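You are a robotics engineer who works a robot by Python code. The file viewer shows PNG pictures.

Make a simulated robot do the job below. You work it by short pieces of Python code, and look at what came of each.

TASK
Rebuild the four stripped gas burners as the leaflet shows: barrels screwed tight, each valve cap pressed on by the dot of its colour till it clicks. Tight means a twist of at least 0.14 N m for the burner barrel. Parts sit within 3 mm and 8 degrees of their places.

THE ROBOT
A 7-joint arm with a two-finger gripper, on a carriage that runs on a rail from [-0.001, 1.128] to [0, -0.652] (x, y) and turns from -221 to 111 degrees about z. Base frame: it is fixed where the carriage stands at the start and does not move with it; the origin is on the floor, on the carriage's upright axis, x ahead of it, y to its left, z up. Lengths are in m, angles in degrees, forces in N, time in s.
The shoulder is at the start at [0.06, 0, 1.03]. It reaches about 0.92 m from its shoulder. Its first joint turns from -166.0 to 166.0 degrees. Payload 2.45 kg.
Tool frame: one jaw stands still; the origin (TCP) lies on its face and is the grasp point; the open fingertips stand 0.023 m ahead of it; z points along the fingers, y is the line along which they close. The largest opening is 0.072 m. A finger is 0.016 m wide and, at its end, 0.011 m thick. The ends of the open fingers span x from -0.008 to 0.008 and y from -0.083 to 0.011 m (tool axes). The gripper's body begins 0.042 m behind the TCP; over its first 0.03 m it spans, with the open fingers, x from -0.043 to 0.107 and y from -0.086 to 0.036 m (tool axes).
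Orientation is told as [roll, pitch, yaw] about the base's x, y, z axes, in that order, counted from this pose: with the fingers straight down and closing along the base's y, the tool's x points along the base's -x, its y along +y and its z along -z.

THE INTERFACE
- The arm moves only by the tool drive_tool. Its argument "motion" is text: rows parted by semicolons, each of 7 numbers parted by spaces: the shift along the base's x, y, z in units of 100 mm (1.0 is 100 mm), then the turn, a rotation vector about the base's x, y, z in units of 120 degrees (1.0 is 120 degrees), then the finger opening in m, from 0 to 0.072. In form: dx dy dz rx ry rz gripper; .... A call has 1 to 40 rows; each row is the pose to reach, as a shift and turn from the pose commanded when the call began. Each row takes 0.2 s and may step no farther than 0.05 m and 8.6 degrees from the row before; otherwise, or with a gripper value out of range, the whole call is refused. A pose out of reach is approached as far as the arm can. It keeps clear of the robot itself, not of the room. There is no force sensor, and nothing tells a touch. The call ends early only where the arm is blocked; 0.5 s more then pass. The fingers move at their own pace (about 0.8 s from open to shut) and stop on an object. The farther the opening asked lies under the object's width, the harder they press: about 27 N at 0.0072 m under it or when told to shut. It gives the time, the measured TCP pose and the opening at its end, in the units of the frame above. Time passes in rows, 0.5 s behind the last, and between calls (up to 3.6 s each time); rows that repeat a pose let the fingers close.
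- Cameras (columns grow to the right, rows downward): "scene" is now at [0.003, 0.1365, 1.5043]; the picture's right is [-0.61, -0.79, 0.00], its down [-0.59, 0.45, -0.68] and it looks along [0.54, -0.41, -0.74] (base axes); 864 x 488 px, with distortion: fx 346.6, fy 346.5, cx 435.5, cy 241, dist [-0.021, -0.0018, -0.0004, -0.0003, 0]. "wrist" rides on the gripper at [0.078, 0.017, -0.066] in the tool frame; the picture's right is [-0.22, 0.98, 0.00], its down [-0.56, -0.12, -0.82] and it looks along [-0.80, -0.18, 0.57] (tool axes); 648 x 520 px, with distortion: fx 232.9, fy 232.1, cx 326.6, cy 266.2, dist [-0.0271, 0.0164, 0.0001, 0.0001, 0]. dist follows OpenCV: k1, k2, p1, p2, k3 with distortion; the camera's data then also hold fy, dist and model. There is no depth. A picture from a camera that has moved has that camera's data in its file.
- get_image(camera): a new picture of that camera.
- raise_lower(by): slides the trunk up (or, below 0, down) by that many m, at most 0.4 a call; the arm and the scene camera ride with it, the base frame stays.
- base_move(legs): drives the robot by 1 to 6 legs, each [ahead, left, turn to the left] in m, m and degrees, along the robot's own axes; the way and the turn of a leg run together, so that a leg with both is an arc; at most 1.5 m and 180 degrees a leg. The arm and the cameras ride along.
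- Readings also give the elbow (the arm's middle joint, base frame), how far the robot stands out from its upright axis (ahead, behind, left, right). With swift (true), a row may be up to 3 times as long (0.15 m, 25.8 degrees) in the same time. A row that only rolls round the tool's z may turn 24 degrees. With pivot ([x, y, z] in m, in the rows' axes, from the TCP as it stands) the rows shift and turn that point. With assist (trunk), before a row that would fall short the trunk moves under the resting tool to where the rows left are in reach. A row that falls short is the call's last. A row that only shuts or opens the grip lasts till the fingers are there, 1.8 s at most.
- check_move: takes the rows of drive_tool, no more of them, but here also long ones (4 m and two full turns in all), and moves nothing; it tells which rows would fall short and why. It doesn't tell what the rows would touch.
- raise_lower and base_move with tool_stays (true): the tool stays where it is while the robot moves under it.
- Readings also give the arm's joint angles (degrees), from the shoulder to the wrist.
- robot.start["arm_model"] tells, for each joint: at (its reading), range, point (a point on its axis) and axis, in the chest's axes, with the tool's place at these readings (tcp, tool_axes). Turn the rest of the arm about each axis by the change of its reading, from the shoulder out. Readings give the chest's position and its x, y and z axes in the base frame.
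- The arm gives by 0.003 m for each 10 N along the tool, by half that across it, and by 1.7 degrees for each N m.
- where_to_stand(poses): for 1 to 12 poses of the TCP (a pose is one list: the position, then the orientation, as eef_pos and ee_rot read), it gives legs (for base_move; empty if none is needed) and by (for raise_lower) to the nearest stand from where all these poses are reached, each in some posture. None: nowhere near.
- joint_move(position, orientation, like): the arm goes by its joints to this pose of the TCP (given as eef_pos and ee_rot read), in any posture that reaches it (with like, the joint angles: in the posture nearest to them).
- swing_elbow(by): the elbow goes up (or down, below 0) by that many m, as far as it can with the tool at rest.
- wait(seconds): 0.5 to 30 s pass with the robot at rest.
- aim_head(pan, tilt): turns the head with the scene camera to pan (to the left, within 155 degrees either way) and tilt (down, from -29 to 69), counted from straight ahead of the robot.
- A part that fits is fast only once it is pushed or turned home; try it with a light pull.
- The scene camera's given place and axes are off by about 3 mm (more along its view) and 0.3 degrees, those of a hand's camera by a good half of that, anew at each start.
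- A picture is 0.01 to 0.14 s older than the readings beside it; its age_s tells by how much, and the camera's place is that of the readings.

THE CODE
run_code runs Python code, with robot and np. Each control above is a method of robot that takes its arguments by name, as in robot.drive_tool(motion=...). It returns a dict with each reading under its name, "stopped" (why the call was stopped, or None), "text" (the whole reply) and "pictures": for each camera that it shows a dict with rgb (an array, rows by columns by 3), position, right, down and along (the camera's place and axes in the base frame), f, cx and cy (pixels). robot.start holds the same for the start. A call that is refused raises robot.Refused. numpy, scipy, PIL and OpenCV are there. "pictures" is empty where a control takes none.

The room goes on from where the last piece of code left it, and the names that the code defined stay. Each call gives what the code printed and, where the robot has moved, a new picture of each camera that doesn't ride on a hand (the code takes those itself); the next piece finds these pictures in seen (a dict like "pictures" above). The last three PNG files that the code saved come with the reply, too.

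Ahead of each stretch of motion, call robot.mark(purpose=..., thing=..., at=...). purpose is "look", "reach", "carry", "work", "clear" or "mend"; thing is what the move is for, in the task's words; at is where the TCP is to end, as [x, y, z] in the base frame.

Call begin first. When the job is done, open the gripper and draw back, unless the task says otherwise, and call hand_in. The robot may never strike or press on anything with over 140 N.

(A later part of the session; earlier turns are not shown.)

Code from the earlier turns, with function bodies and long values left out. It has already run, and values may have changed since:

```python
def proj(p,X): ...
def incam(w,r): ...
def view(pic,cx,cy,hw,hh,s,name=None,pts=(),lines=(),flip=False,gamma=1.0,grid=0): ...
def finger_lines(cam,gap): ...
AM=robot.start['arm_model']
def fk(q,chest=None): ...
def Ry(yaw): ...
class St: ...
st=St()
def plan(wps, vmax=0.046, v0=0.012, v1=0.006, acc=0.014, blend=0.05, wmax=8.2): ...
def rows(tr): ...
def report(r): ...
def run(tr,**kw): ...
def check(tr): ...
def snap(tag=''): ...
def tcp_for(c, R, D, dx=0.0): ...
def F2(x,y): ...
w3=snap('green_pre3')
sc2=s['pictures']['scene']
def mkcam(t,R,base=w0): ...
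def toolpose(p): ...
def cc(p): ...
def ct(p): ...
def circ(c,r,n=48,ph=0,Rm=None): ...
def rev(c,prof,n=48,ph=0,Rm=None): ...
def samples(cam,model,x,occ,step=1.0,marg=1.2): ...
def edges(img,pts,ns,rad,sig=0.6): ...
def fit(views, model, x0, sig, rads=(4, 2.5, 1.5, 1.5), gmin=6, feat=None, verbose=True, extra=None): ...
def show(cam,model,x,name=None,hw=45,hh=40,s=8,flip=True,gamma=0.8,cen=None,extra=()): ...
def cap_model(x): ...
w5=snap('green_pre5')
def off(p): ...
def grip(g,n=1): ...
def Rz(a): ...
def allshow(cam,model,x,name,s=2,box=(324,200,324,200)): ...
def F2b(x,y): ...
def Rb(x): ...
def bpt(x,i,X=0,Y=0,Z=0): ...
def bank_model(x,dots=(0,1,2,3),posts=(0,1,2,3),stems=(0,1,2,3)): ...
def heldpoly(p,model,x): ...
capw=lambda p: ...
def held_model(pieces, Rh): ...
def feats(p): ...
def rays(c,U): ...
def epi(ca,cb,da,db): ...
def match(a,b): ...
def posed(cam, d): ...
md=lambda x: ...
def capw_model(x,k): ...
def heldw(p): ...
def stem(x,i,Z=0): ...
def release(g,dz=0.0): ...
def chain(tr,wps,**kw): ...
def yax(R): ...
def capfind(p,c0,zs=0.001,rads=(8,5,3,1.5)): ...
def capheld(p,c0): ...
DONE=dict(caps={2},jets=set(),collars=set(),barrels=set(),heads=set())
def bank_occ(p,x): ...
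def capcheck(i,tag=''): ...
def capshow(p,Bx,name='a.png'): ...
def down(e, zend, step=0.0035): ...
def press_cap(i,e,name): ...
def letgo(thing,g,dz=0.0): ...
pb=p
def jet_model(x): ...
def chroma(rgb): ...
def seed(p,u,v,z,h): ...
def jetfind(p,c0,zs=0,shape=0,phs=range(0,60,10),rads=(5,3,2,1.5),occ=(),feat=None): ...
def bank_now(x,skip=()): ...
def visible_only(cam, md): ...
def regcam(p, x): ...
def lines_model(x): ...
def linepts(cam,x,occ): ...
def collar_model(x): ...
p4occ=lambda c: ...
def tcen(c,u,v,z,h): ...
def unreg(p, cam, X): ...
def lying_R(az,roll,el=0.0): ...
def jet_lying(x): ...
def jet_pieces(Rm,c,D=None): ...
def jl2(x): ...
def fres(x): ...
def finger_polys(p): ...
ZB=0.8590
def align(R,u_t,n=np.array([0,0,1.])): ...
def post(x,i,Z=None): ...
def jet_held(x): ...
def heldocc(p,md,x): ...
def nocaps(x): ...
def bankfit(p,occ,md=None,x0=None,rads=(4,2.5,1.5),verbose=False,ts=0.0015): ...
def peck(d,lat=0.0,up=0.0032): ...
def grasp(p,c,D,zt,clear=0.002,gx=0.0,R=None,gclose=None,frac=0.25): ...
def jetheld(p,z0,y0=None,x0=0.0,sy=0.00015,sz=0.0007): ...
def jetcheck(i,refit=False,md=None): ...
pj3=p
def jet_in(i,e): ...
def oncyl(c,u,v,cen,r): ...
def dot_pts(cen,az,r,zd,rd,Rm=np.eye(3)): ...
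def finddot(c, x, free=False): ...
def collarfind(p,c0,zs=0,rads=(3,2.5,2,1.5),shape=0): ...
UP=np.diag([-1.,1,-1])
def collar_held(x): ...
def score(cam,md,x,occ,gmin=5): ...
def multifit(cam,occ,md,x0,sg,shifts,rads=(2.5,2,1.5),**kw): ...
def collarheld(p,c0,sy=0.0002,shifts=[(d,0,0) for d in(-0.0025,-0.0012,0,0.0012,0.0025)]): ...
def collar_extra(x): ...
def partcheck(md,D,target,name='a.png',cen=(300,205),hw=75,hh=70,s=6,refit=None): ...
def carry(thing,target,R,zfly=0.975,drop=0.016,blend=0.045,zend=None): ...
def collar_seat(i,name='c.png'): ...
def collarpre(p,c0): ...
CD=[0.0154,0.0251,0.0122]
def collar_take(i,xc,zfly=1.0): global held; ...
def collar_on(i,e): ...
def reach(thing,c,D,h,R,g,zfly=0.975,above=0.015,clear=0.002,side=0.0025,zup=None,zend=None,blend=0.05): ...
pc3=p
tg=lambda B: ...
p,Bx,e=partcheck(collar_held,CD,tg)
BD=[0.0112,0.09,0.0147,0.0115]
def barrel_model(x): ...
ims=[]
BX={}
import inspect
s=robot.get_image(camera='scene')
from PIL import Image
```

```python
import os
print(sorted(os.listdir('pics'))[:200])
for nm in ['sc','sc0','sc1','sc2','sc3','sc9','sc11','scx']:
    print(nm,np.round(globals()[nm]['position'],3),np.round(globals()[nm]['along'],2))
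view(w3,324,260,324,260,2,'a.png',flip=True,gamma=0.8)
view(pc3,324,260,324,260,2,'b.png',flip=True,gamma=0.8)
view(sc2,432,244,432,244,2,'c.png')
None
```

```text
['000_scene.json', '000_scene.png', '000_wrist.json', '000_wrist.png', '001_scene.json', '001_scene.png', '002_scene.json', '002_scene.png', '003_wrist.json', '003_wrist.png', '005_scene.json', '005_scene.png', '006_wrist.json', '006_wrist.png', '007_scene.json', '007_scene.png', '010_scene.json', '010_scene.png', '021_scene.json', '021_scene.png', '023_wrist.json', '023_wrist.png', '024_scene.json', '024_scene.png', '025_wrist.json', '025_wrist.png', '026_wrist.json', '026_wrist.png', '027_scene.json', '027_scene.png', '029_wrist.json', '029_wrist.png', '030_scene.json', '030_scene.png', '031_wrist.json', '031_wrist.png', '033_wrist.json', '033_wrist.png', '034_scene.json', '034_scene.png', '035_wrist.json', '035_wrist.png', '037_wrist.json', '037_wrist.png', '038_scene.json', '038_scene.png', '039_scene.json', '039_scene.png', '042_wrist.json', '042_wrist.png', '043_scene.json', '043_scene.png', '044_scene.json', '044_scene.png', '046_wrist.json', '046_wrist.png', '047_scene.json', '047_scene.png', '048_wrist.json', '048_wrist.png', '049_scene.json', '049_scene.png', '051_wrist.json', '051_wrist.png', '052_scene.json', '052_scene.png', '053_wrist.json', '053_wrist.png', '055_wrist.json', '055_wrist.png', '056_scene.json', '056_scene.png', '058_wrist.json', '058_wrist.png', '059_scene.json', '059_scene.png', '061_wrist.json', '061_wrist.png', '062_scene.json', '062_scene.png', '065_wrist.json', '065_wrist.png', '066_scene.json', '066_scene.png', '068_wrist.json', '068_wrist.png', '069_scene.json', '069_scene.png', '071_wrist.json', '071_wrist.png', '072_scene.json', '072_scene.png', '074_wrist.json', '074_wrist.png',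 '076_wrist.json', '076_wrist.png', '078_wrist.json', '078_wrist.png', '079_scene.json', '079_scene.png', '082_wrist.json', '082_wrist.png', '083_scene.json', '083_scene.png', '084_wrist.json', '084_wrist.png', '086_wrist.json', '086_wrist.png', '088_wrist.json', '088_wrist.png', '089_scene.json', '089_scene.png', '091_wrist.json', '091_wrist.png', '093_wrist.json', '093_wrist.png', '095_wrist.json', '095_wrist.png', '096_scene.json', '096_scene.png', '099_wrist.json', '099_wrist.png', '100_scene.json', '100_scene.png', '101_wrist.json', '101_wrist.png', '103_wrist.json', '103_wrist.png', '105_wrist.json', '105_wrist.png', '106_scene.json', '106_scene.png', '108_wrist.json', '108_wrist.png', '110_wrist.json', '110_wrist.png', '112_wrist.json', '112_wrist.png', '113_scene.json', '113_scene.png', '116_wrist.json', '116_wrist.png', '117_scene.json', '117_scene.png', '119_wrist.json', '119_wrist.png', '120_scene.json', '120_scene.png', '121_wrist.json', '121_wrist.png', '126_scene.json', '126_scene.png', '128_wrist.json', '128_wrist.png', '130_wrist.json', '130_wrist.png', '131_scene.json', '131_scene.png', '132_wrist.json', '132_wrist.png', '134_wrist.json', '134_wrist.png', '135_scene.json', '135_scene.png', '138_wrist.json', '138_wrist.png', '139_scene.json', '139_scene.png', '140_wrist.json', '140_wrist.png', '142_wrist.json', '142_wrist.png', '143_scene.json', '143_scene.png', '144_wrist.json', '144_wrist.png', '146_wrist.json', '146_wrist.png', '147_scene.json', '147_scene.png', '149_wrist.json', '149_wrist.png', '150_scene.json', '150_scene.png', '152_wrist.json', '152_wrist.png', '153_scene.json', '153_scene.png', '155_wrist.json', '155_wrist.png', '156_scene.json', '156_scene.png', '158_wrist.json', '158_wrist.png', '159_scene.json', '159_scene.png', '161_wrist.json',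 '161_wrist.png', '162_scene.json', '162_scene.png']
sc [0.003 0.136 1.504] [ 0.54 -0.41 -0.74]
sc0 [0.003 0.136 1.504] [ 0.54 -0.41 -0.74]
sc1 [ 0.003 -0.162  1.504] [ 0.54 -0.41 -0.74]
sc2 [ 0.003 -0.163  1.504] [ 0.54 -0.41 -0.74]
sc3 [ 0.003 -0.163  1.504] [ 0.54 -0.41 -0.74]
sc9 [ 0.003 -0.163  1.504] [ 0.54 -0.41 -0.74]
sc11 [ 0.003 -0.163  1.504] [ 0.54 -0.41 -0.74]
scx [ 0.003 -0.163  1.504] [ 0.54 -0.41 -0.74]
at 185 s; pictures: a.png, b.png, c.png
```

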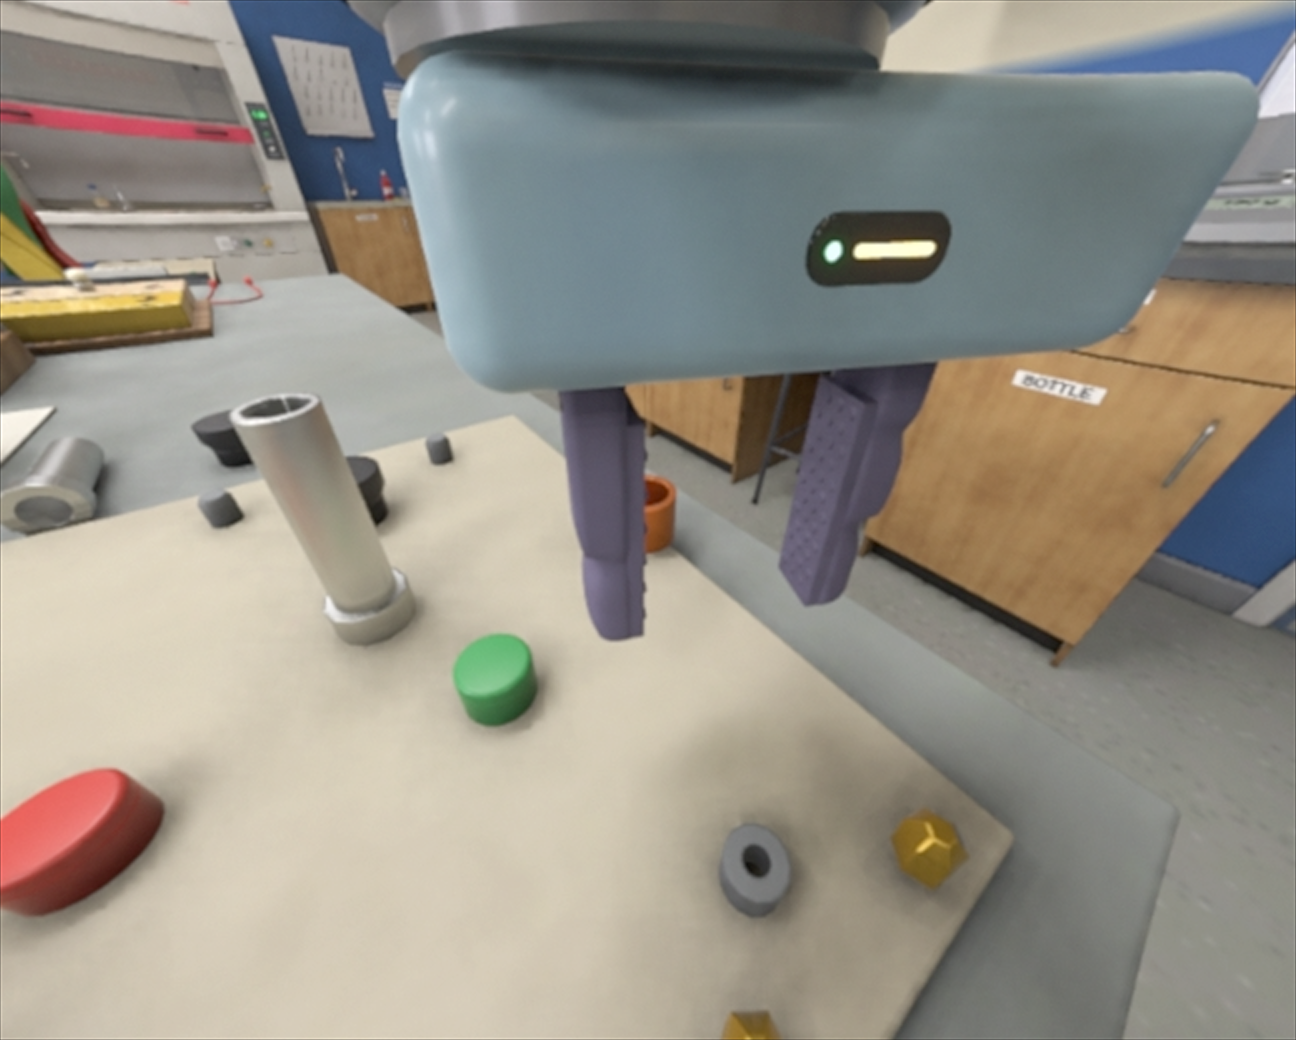

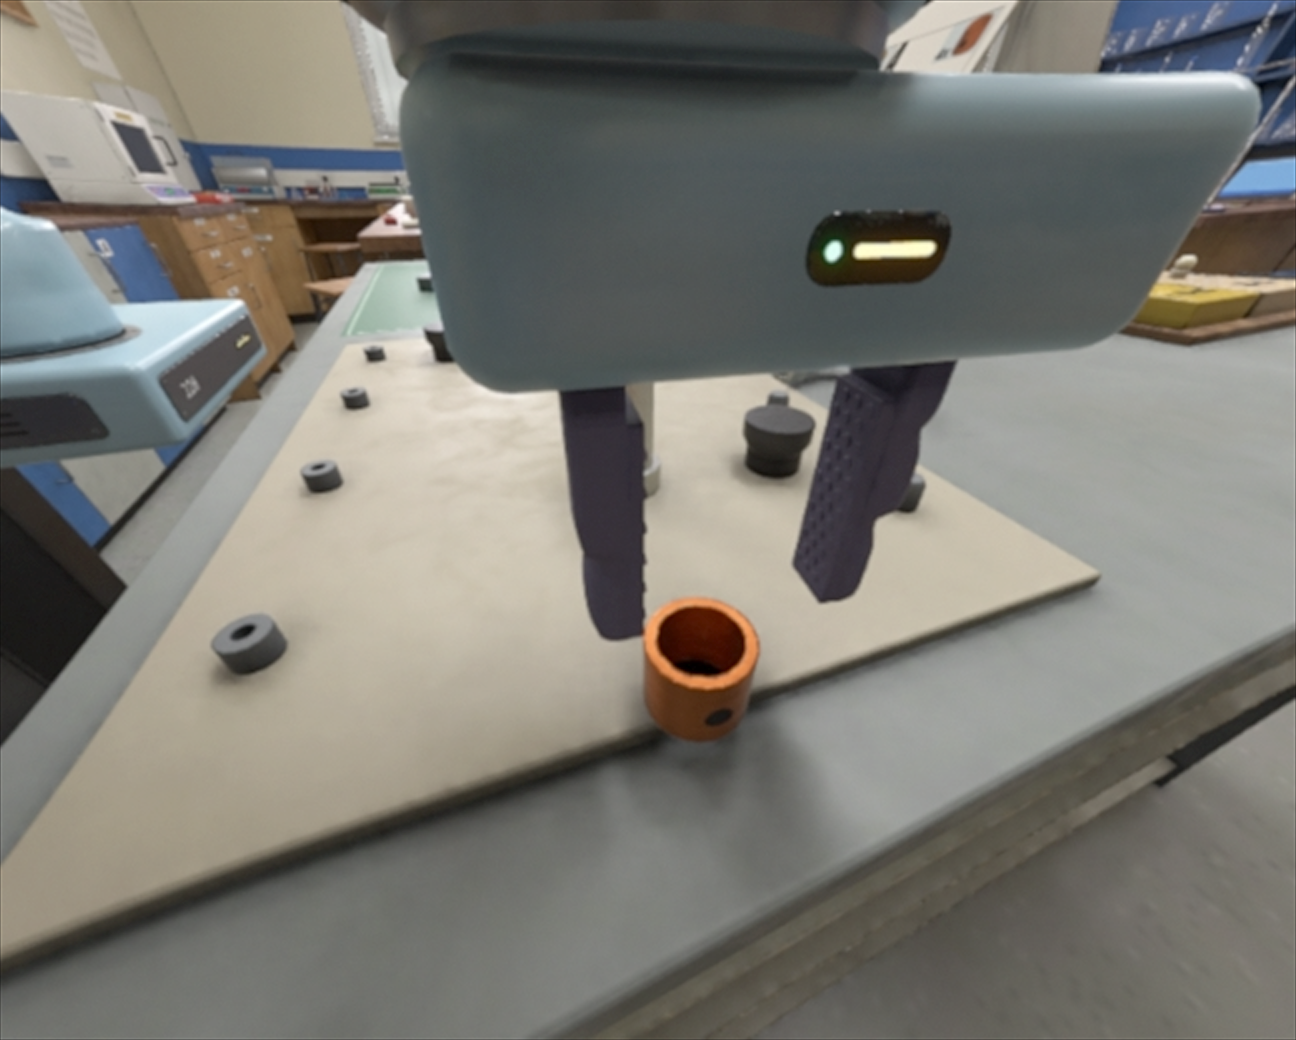

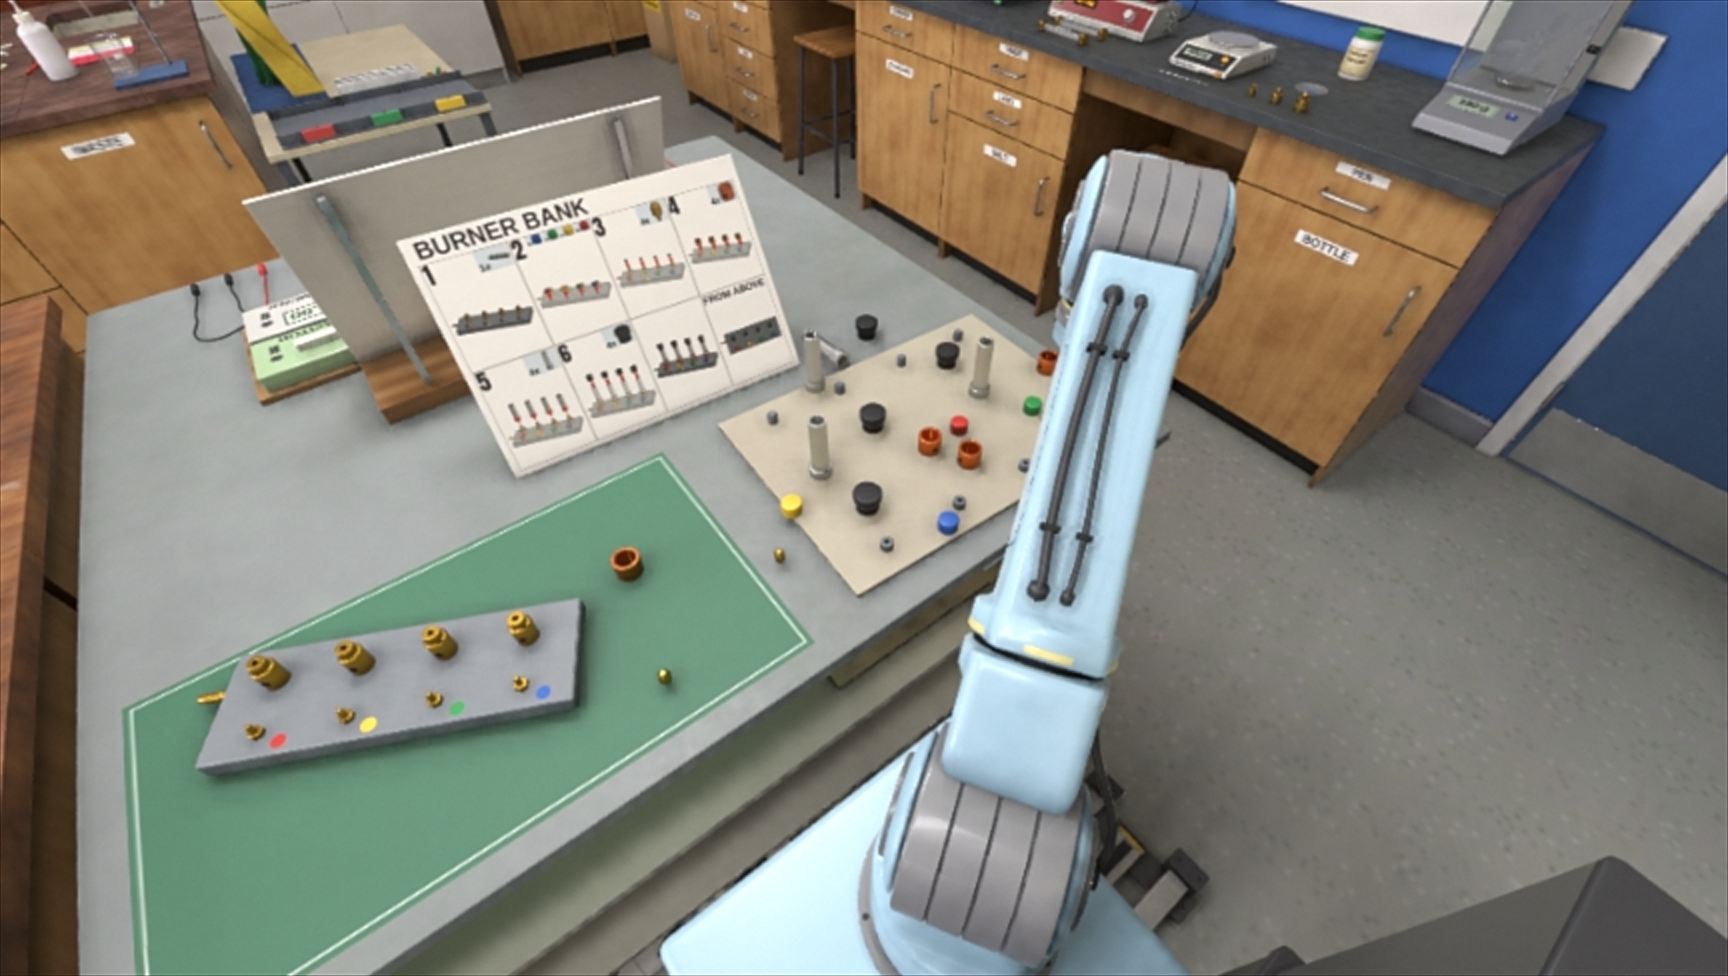

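```python
u=F2(330,520);view(w3,u[0],u[1],60,75,7,'a.png',flip=True,gamma=1.0)
u=F2(70,480);view(w3,u[0],u[1],45,35,10,'b.png',flip=True,gamma=1.0)
print({k:(np.round(v,4).tolist() if not isinstance(v,str) else v) for k,v in AM.items()})
# j7 axis in tool frame
E=np.array(AM['tool_axes']).T
print('j7 axis point in tool',E.T@(np.array(AM['point'][6])-np.array(AM['tcp'])),E.T@np.array(AM['axis'][6]))
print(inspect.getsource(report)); print(st.r['text'])
view(pb,324,260,324,260,2,'c.png',flip=True,gamma=0.8);None
```

```text
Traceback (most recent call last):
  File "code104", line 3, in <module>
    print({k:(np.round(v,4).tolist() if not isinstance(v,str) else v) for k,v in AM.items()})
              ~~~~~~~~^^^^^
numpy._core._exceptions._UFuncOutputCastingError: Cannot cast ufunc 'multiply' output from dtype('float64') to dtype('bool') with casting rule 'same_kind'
at 185 s; pictures: a.png, b.png
```

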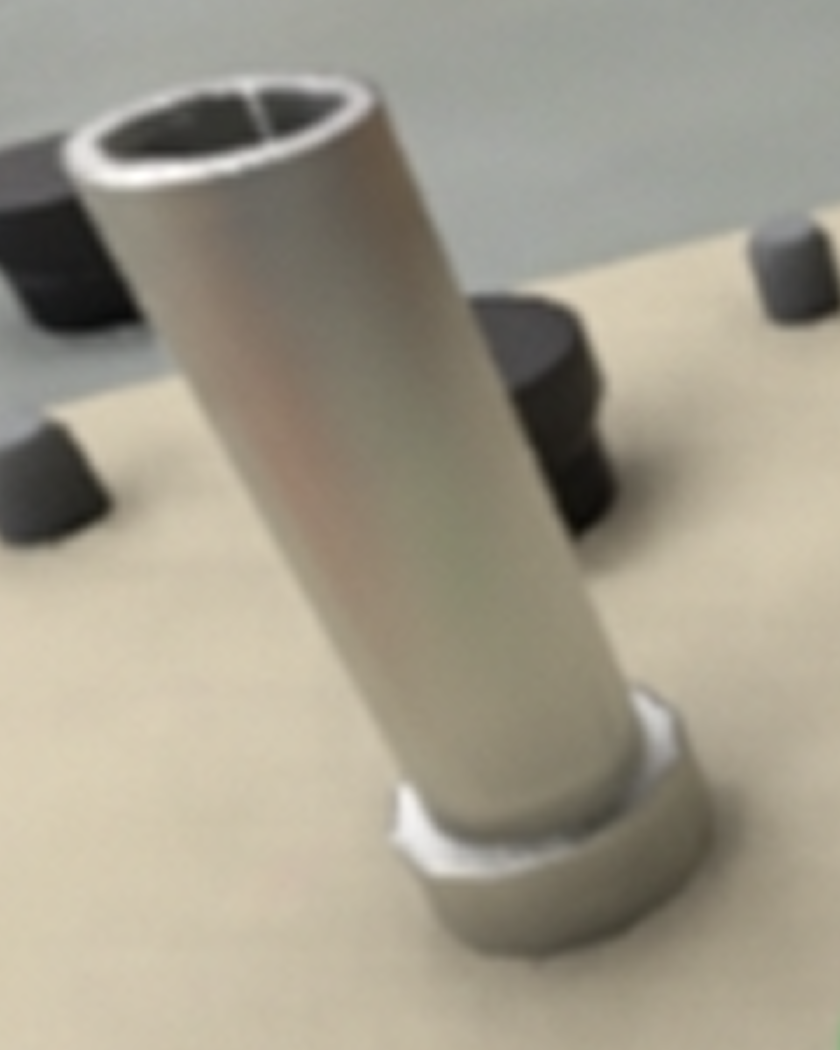

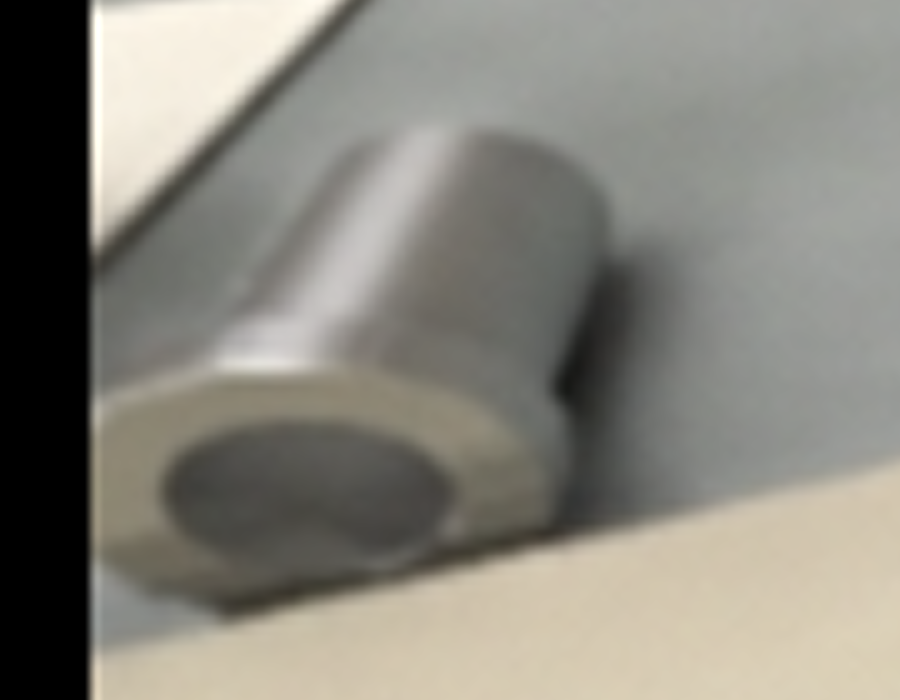

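```python
print(AM)
E=np.array(AM['tool_axes']).T
print('j7 axis point in tool',E.T@(np.array(AM['point'][6])-np.array(AM['tcp'])),E.T@np.array(AM['axis'][6]))
print(st.r['text'])
for l in st.log[-24:]:
    r=l[2];print(np.round(l[0],3),np.round(r['ee_rot'],1),r['joint angles'])
view(pb,324,260,324,260,2,'c.png',flip=True,gamma=0.8);None
```

```text
{'at': [94.31, 10.36, 5.17, 109.5, -20.62, 70.76, -108.23], 'range': [[-164.0, 164.0], [-84.0, 118.0], [-147.0, 147.0], [2.0, 147.0], [-164.0, 164.0], [-164.0, 164.0], [-172.0, 172.0]], 'point': [[0.06, 0.0, -0.1684], [0.06, 0.0, 0.0], [0.0584, -0.0218, 0.1198], [0.0551, -0.1104, 0.3924], [0.0569, -0.2195, 0.374], [0.0613, -0.4106, 0.2645], [0.0613, -0.4106, 0.1945]], 'axis': [[0.0, 0.0, -1.0], [0.9972, -0.0751, 0.0], [-0.0135, -0.1794, 0.9837], [0.9998, 0.0136, 0.0162], [0.0198, -0.8674, -0.4972], [0.8224, -0.2712, -0.5001], [0.0, -0.0001, -1.0]], 'slides': [False, False, False, False, False, False, False], 'tcp': [0.0613, -0.4106, 0.0829], 'tool_axes': [[-1.0, 0.0003, 0.0], [0.0003, 1.0, -0.0001], [0.0, -0.0001, -1.0]]}
j7 axis point in tool [ 0.     -0.     -0.1116] [-0.  0.  1.]
t: 184.8
eef_pos: [0.5097, -0.0902, 0.9082]
ee_rot: [0.1, 0.0, -27.6]
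finger_gap: 0.0439
joint angles: [-11.8, 38.3, 18.2, 107.2, -29.9, 43.3, 57.8]
elbow: [0.3346, -0.2281, 1.3241]
joints allow a turn about the tool's z of: [250.0, -250.0]
trunk travel left (down, up): [-0.513, 0.077]
robot x, y, heading: [0.0018, -0.2994, 0.3]
stands out: [0.571, 0.228, 1.638, 0.562]
chest position: [-0.0, -0.301, 1.0294]
chest axes: [[1.0, 0.0017, 0.0], [-0.0017, 1.0, 0.0], [0.0, 0.0, 1.0]]
head pan, tilt: [-37.4, 47.5]
[ 0.551 -0.226  0.882] [  0.    0.2 -95.2] [-7.6, 40.0, 1.2, 107.4, -10.9, 37.9, 95.0]
[0.61  0.127 0.937] [  0.    0.  -24.7] [-33.1, 63.1, 13.5, 45.4, -37.7, 86.2, 42.9]
[0.609 0.126 0.928] [  0.    0.1 -24.7] [-32.8, 63.3, 13.6, 46.6, -37.2, 84.5, 43.7]
[0.609 0.126 0.905] [  0.    0.1 -24.7] [-32.7, 64.4, 13.6, 48.2, -36.4, 81.2, 45.4]
[0.609 0.126 0.905] [  0.    0.1 -24.7] [-32.7, 64.5, 13.6, 48.3, -36.4, 81.0, 45.4]
[ 0.477 -0.604  0.919] [  0.1   0.1 -16.5] [47.2, 39.0, 15.5, 102.1, -27.2, 47.7, -19.6]
[ 0.476 -0.603  0.891] [  0.1   0.1 -16.5] [46.4, 41.6, 14.5, 103.0, -27.0, 43.5, -17.5]
[0.577 0.054 0.938] [ -0.1   0.3 -25.3] [-25.6, 50.9, 16.3, 72.5, -33.6, 69.0, 50.3]
[0.577 0.052 0.929] [ -0.1   0.3 -25.2] [-24.7, 51.4, 17.6, 73.6, -34.6, 67.6, 51.6]
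[0.577 0.052 0.907] [  0.    0.2 -25.2] [-24.8, 53.0, 17.2, 74.4, -34.1, 64.6, 52.9]
[0.577 0.052 0.907] [  0.1   0.2 -25.2] [-24.8, 52.9, 17.2, 74.6, -34.0, 64.2, 53.0]
[ 0.44  -0.646  0.919] [  0.3   0.1 -91.6] [41.6, 37.6, -1.3, 103.2, -10.3, 45.4, 36.2]
[ 0.441 -0.647  0.892] [  0.1   0.  -92.2] [41.5, 40.6, -1.5, 103.4, -8.8, 41.6, 37.4]
[ 0.543 -0.018  0.938] [  0.1  -0.2 -25. ] [-18.1, 42.3, 18.6, 91.8, -31.9, 56.6, 53.5]
[ 0.542 -0.017  0.929] [  0.   -0.2 -25. ] [-18.4, 43.1, 18.4, 92.0, -31.9, 55.5, 54.1]
[ 0.542 -0.018  0.907] [  0.   -0.2 -25. ] [-18.8, 44.9, 17.7, 92.8, -31.7, 52.5, 55.6]
[ 0.542 -0.018  0.907] [  0.1  -0.2 -25. ] [-18.8, 44.9, 17.7, 92.8, -31.7, 52.5, 55.6]
[ 0.475 -0.868  0.919] [-0.2 -0.2 81.1] [63.6, 67.1, 30.1, 44.0, -54.3, 88.1, -149.3]
[ 0.474 -0.87   0.893] [-0.2 -0.2 81.1] [63.8, 69.0, 30.0, 44.4, -53.8, 85.3, -148.0]
[ 0.509 -0.091  0.94 ] [  0.1   0.1 -27.5] [-10.7, 35.5, 19.8, 105.8, -29.8, 48.4, 55.0]
[ 0.508 -0.092  0.932] [  0.2   0.1 -27.5] [-10.6, 35.9, 19.6, 106.7, -29.6, 46.7, 55.6]
[ 0.508 -0.091  0.928] [  0.1   0.1 -27.6] [-10.8, 36.3, 19.3, 106.7, -29.7, 46.3, 56.0]
[ 0.508 -0.091  0.908] [  0.    0.1 -27.6] [-11.7, 38.2, 18.3, 107.1, -29.9, 43.6, 57.6]
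[ 0.508 -0.091  0.908] [  0.1   0.  -27.6] [-11.8, 38.3, 18.2, 107.2, -29.9, 43.3, 57.8]
at 185 s; pictures: c.png
```

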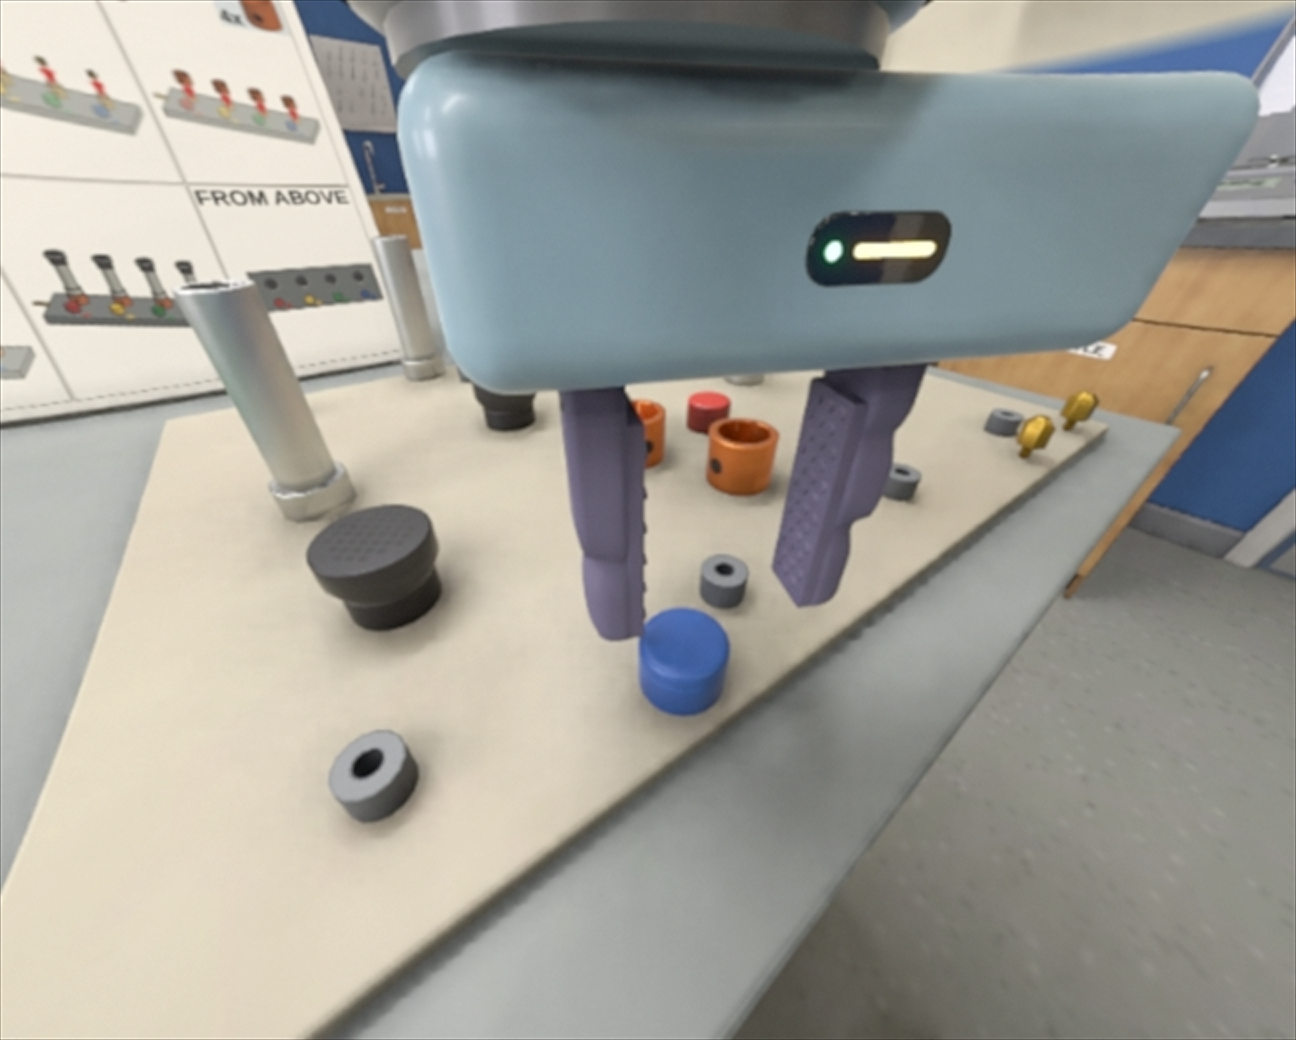

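```python
b1=np.array([0.5246,-0.482,ZB])
p=reach('burner barrel',b1,0.0222,0.090,Ry(75),0.036,zfly=1.005,above=0.014,clear=0.004,zup=1.0,zend=1.012,blend=0.04)
pb1=p
allshow(cc(p),barrel_model,np.r_[b1,BD],'a.png',s=2,box=(324,260,324,260))
show(cc(p),barrel_model,np.r_[b1,BD],'b.png',hw=60,hh=75,s=7);None
```

```text
t 189.1 stop None cmd [ 0.51   -0.4781  0.986 ] err mm [ 1.2 -0.   0. ] deg [0.03 0.1  0.  ] gap 0.036 q [51.0, 34.3, 41.1, 106.1, -44.5, 59.0, -86.8] chest [-0.0001, -0.301, 1.0299]
at 189 s; pictures: scene, a.png, b.png
```

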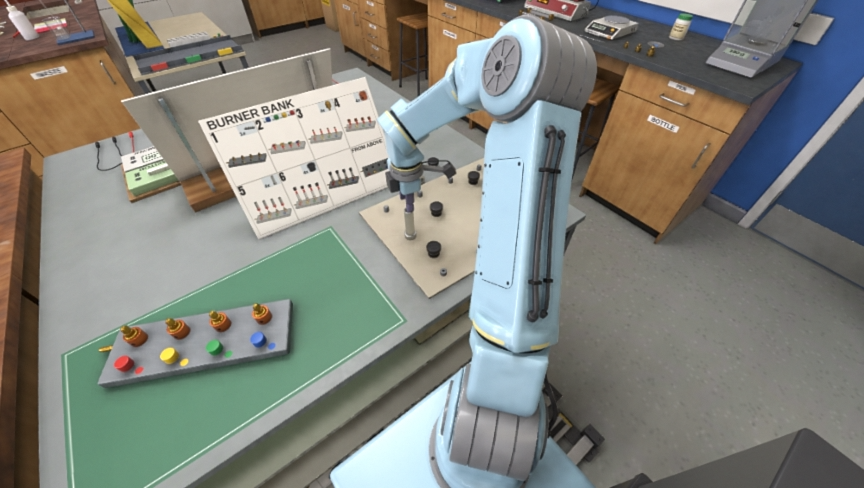

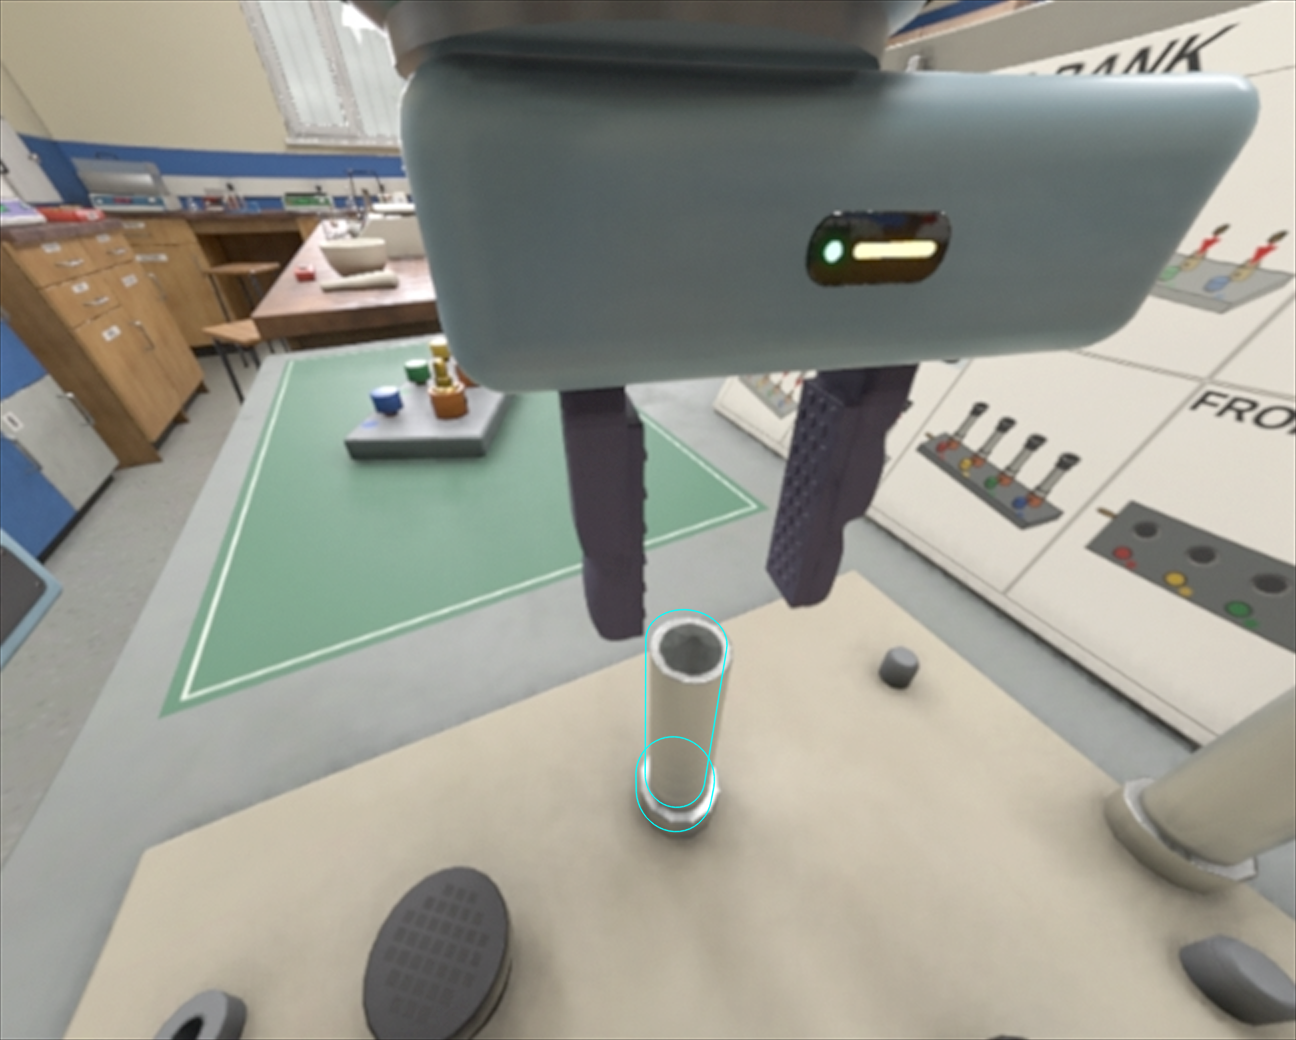

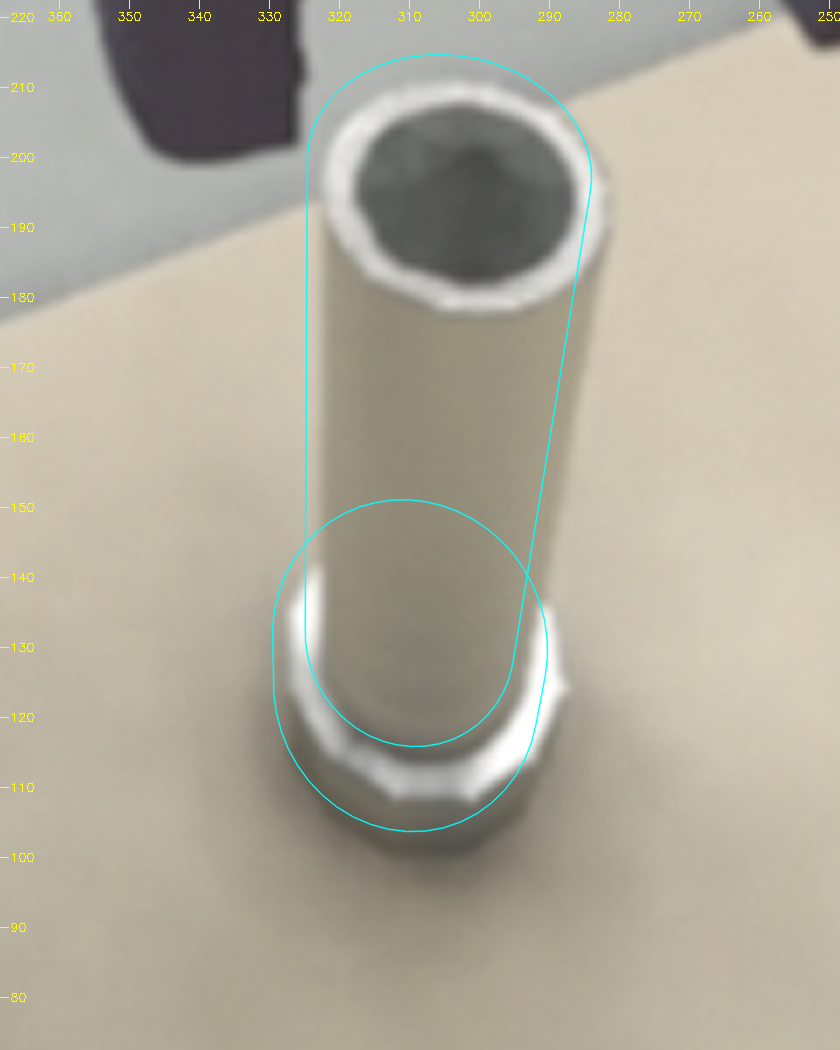

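```python
def barrel_p(x,top=True): # x,y,z0, r,h,rn,hn,ri,phase
    r,h,rn,hn,ri,ph=x[3:9]
    out=[dict(X=rev(x[:3],[(r,hn),(r,h)]),hid=[],use=lambda X,n:True),dict(X=rev(x[:3],[(rn,0),(rn,hn)],12,ph),hid=[0])]
    if top: out+=[dict(X=circ(x[:3]+[0,0,h],ri,24)),dict(X=circ(x[:3]+[0,0,h],r,32))]
    return out
c=cc(p)
best=[]
for ph in np.radians([0,7.5,15,22.5]):
    x=fit([(c,finger_polys(p))],barrel_p,np.r_[b1+[0.001,-0.0025,0],0.011,0.09,0.015,0.0115,0.0085,ph],[.003,.003,0,.0005,.002,.0005,.001,.0005,.1],rads=(3,2,1.5,1.2),gmin=4,verbose=False)
    print(np.round(x[:8]*1000,2),np.degrees(x[8]),fit.med,score(c,barrel_p,x,finger_polys(p)));best.append((score(c,barrel_p,x,finger_polys(p)),x))
xb=min(best,key=lambda t:t[0])[1]
show(c,barrel_p,xb,'b.png',hw=45,hh=65,s=8)
u=F2(1000,460);view(p,u[0],u[1],50,45,10,'a.png',flip=True)
pt,Rt=toolpose(p);print('in tool',np.round(Rt.T@(xb[:3]-pt)*1000,2),np.round(Rt.T@(xb[:3]+[0,0,xb[4]]-pt)*1000,2),off(p),Rt[:,2])
```

```text
[ 524.19 -485.04  859.     10.86   89.76   14.82   12.93    8.64] -6.994892048607714 0.1977259694137158 0.31599634369287016
[ 524.19 -485.08  859.     10.87   89.81   14.8    13.      8.62] 18.777497813927894 0.1934143933977785 0.31387362637362637
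[ 524.19 -485.08  859.     10.87   89.8    14.8    13.02    8.62] 19.24102935893027 0.1992795114521347 0.3124771480804388
[ 524.19 -485.08  859.     10.87   89.8    14.81   13.      8.62] 19.736474840590397 0.19499882988788747 0.3126142595978062
in tool [  1.94 -13.32 127.81] [  2.04 -13.28  38.  ] [ 0.0019 -0.0016  0.0008] [-0.0007 -0.0009 -1.    ]
at 189 s; pictures: b.png, a.png
```

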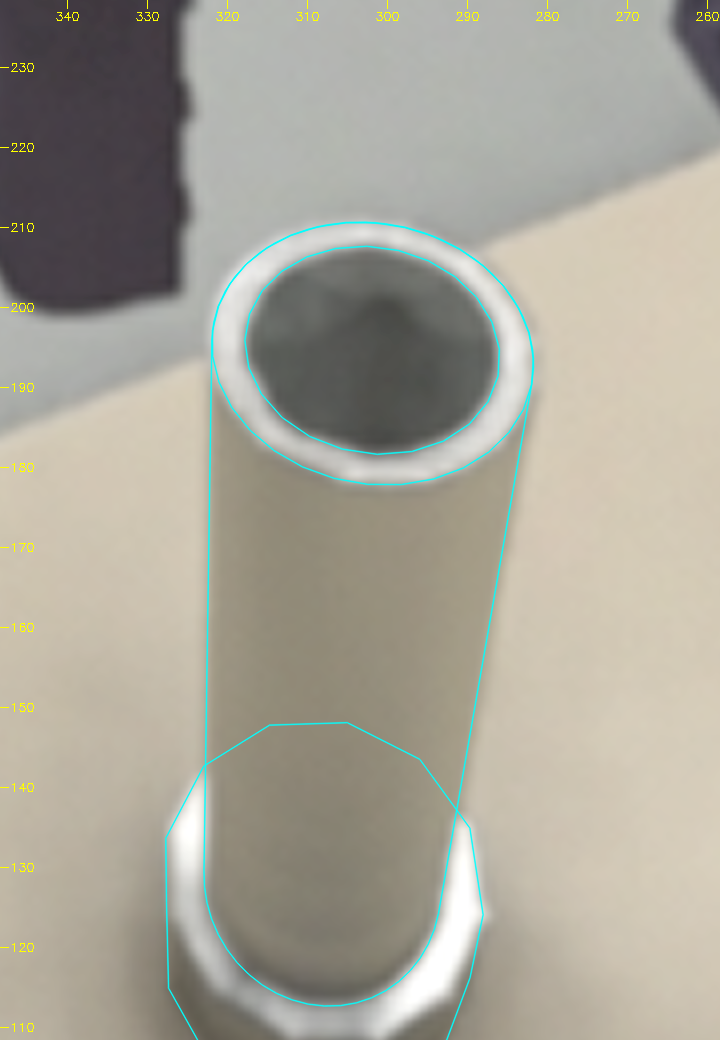

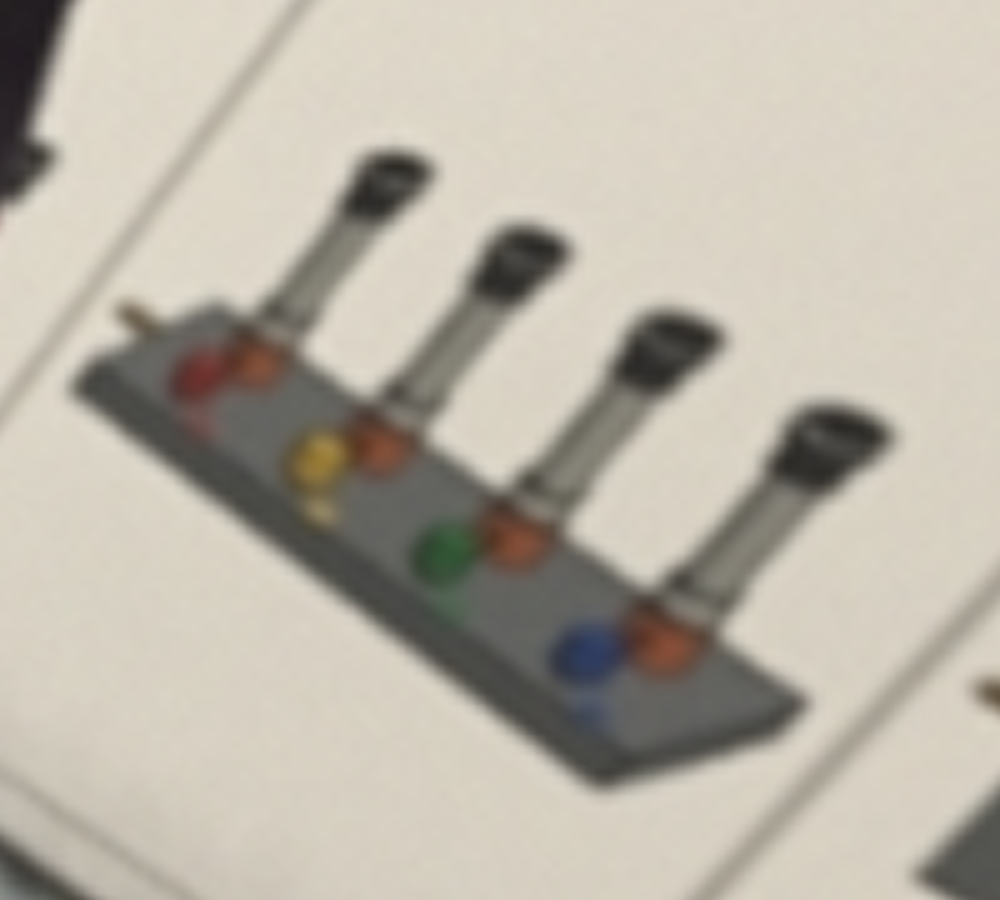

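```python
BP=np.array([0.0109,0.0898,0.0148,0.0128,0.0086])
def grasp_tall(p,c,D,zt,clear0=0.0025,clear1=0.0008,R=None,gclose=None):
    R=st.R if R is None else R
    T=np.array(c)+[0,0,zt+0.023]+yax(R)*(D/2+clear1)-off(p)
    m1=T+yax(R)*(clear0-clear1);m1[2]=st.p[2]-0.008
    m2=m1.copy();m2[2]=st.p[2]-0.028
    tr=plan([(m1,R),(m2,),(T,)],v0=0.007,v1=0.005,acc=0.006,blend=0.004)
    return run(tr+[(T,R,max(0,D-0.010) if gclose is None else gclose)])
robot.mark(purpose='reach',thing='burner barrel',at=[0.513,-0.481,0.927])
r=grasp_tall(p,xb[:3],0.022,0.045)
p=snap('b1_held');pb1h=p
pt,Rt=toolpose(p);print(pt,Rt.T@(xb[:3]-pt))
view(p,310,215,80,110,5,'a.png',flip=True,gamma=0.8,grid=10);None
```

```text
t 191.1 stop None cmd [ 0.5109 -0.4805  0.9262] err mm [ 1.  -0.  -0.7] deg [0. 0. 0.] gap 0.0216 q [48.0, 39.7, 36.8, 108.5, -47.2, 50.3, -80.0] chest [-0.0, -0.301, 1.0299]
[ 0.5138 -0.4823  0.927 ] [ 0.     -0.0108  0.068 ]
at 191 s; pictures: scene, a.png
```

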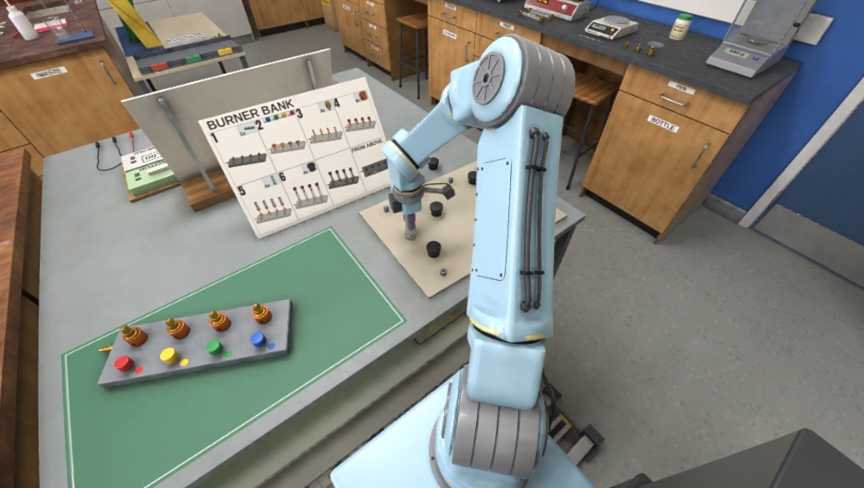

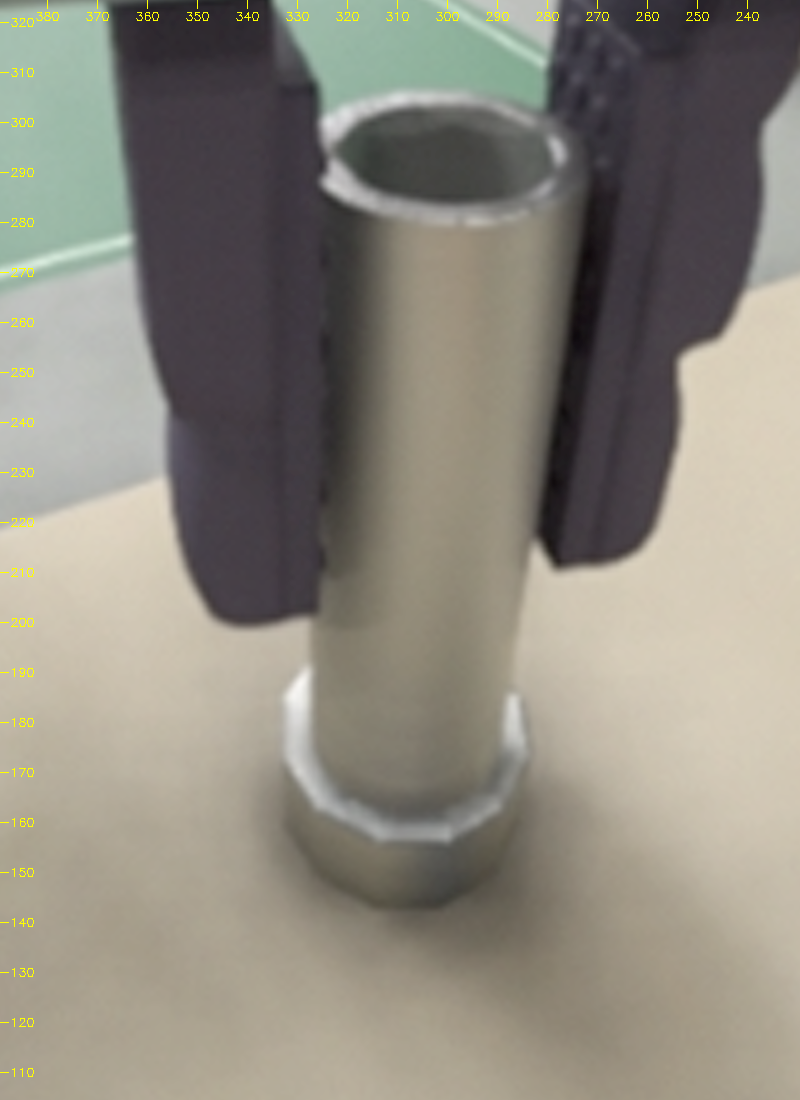

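```python
def barrel_p(x,top=True): # x,y,z0, r,h,rn,hn,ri,phase
    r,h,rn,hn,ri,ph=x[3:9];c0=np.array(x[:3])
    out=[dict(X=rev(c0,[(r,hn),(r,h)]),hid=[]),dict(X=rev(c0,[(rn,0),(rn,hn)],12,ph),hid=[0]),dict(X=circ(c0+[0,0,hn],rn,12,ph),hid=[0])]
    if top: out+=[dict(X=circ(c0+[0,0,h],ri,24)),dict(X=circ(c0+[0,0,h],r,32))]
    return out
hb=held_model(barrel_p,UP)
def barrel_inhand(p,x0,sg=None,name='a.png',phs=(0,7.5,15,22.5)):
    c=ct(p);occ=finger_polys(p);best=[]
    sg=[.002,.0005,.0015,.01,.02,.0001,.0003,.0002,.0004,.0002,.1] if sg is None else sg
    for ph in np.radians(phs):
        xx=np.array(x0,float);xx[-1]+=ph
        x=fit([(c,occ)],hb,xx,sg,rads=(2.5,2,1.5,1.2),gmin=4,verbose=False);best.append((score(c,hb,x,occ),x,fit.sd.copy(),fit.med))
    sc_,x,sd,med=min(best,key=lambda t:t[0])
    print('in hand',np.round(x[:3]*1000,2),'tilt',np.round(np.degrees(x[3:5]),2),'shape',np.round(x[5:10]*1000,2),'phase %.1f'%(np.degrees(x[10])%30),'sd',np.round(sd[:3]*1000,2),np.round(np.degrees(sd[3:5]),2),'score %.2f'%sc_,'med %.2f'%med)
    if name: show(c,hb,x,name,hw=70,hh=95,s=6,cen=(305,222))
    return x
xh=barrel_inhand(p,np.r_[0,-0.0106,0.068,0,0,BP,0])
xh2=barrel_inhand(p,np.r_[0,-0.0106,0.068,0,0,BP,0],sg=[.002,.0005,.0007,.01,.02,.0003,.001,.0005,.001,.0005,.1],name='b.png')
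```

```text
in hand [  1.79 -10.32  66.97] tilt [-0.06 -0.03] shape [11.06 89.84 14.23 14.45  8.39] phase 2.5 sd [0.23 0.09 0.39] [0.05 0.09] score 0.33 med 0.17
in hand [  1.37 -10.46  67.85] tilt [-0.05 -0.05] shape [11.14 90.49 14.27 14.74  8.42] phase 2.6 sd [0.34 0.13 0.59] [0.05 0.1 ] score 0.33 med 0.17
at 191 s; pictures: a.png, b.png
```

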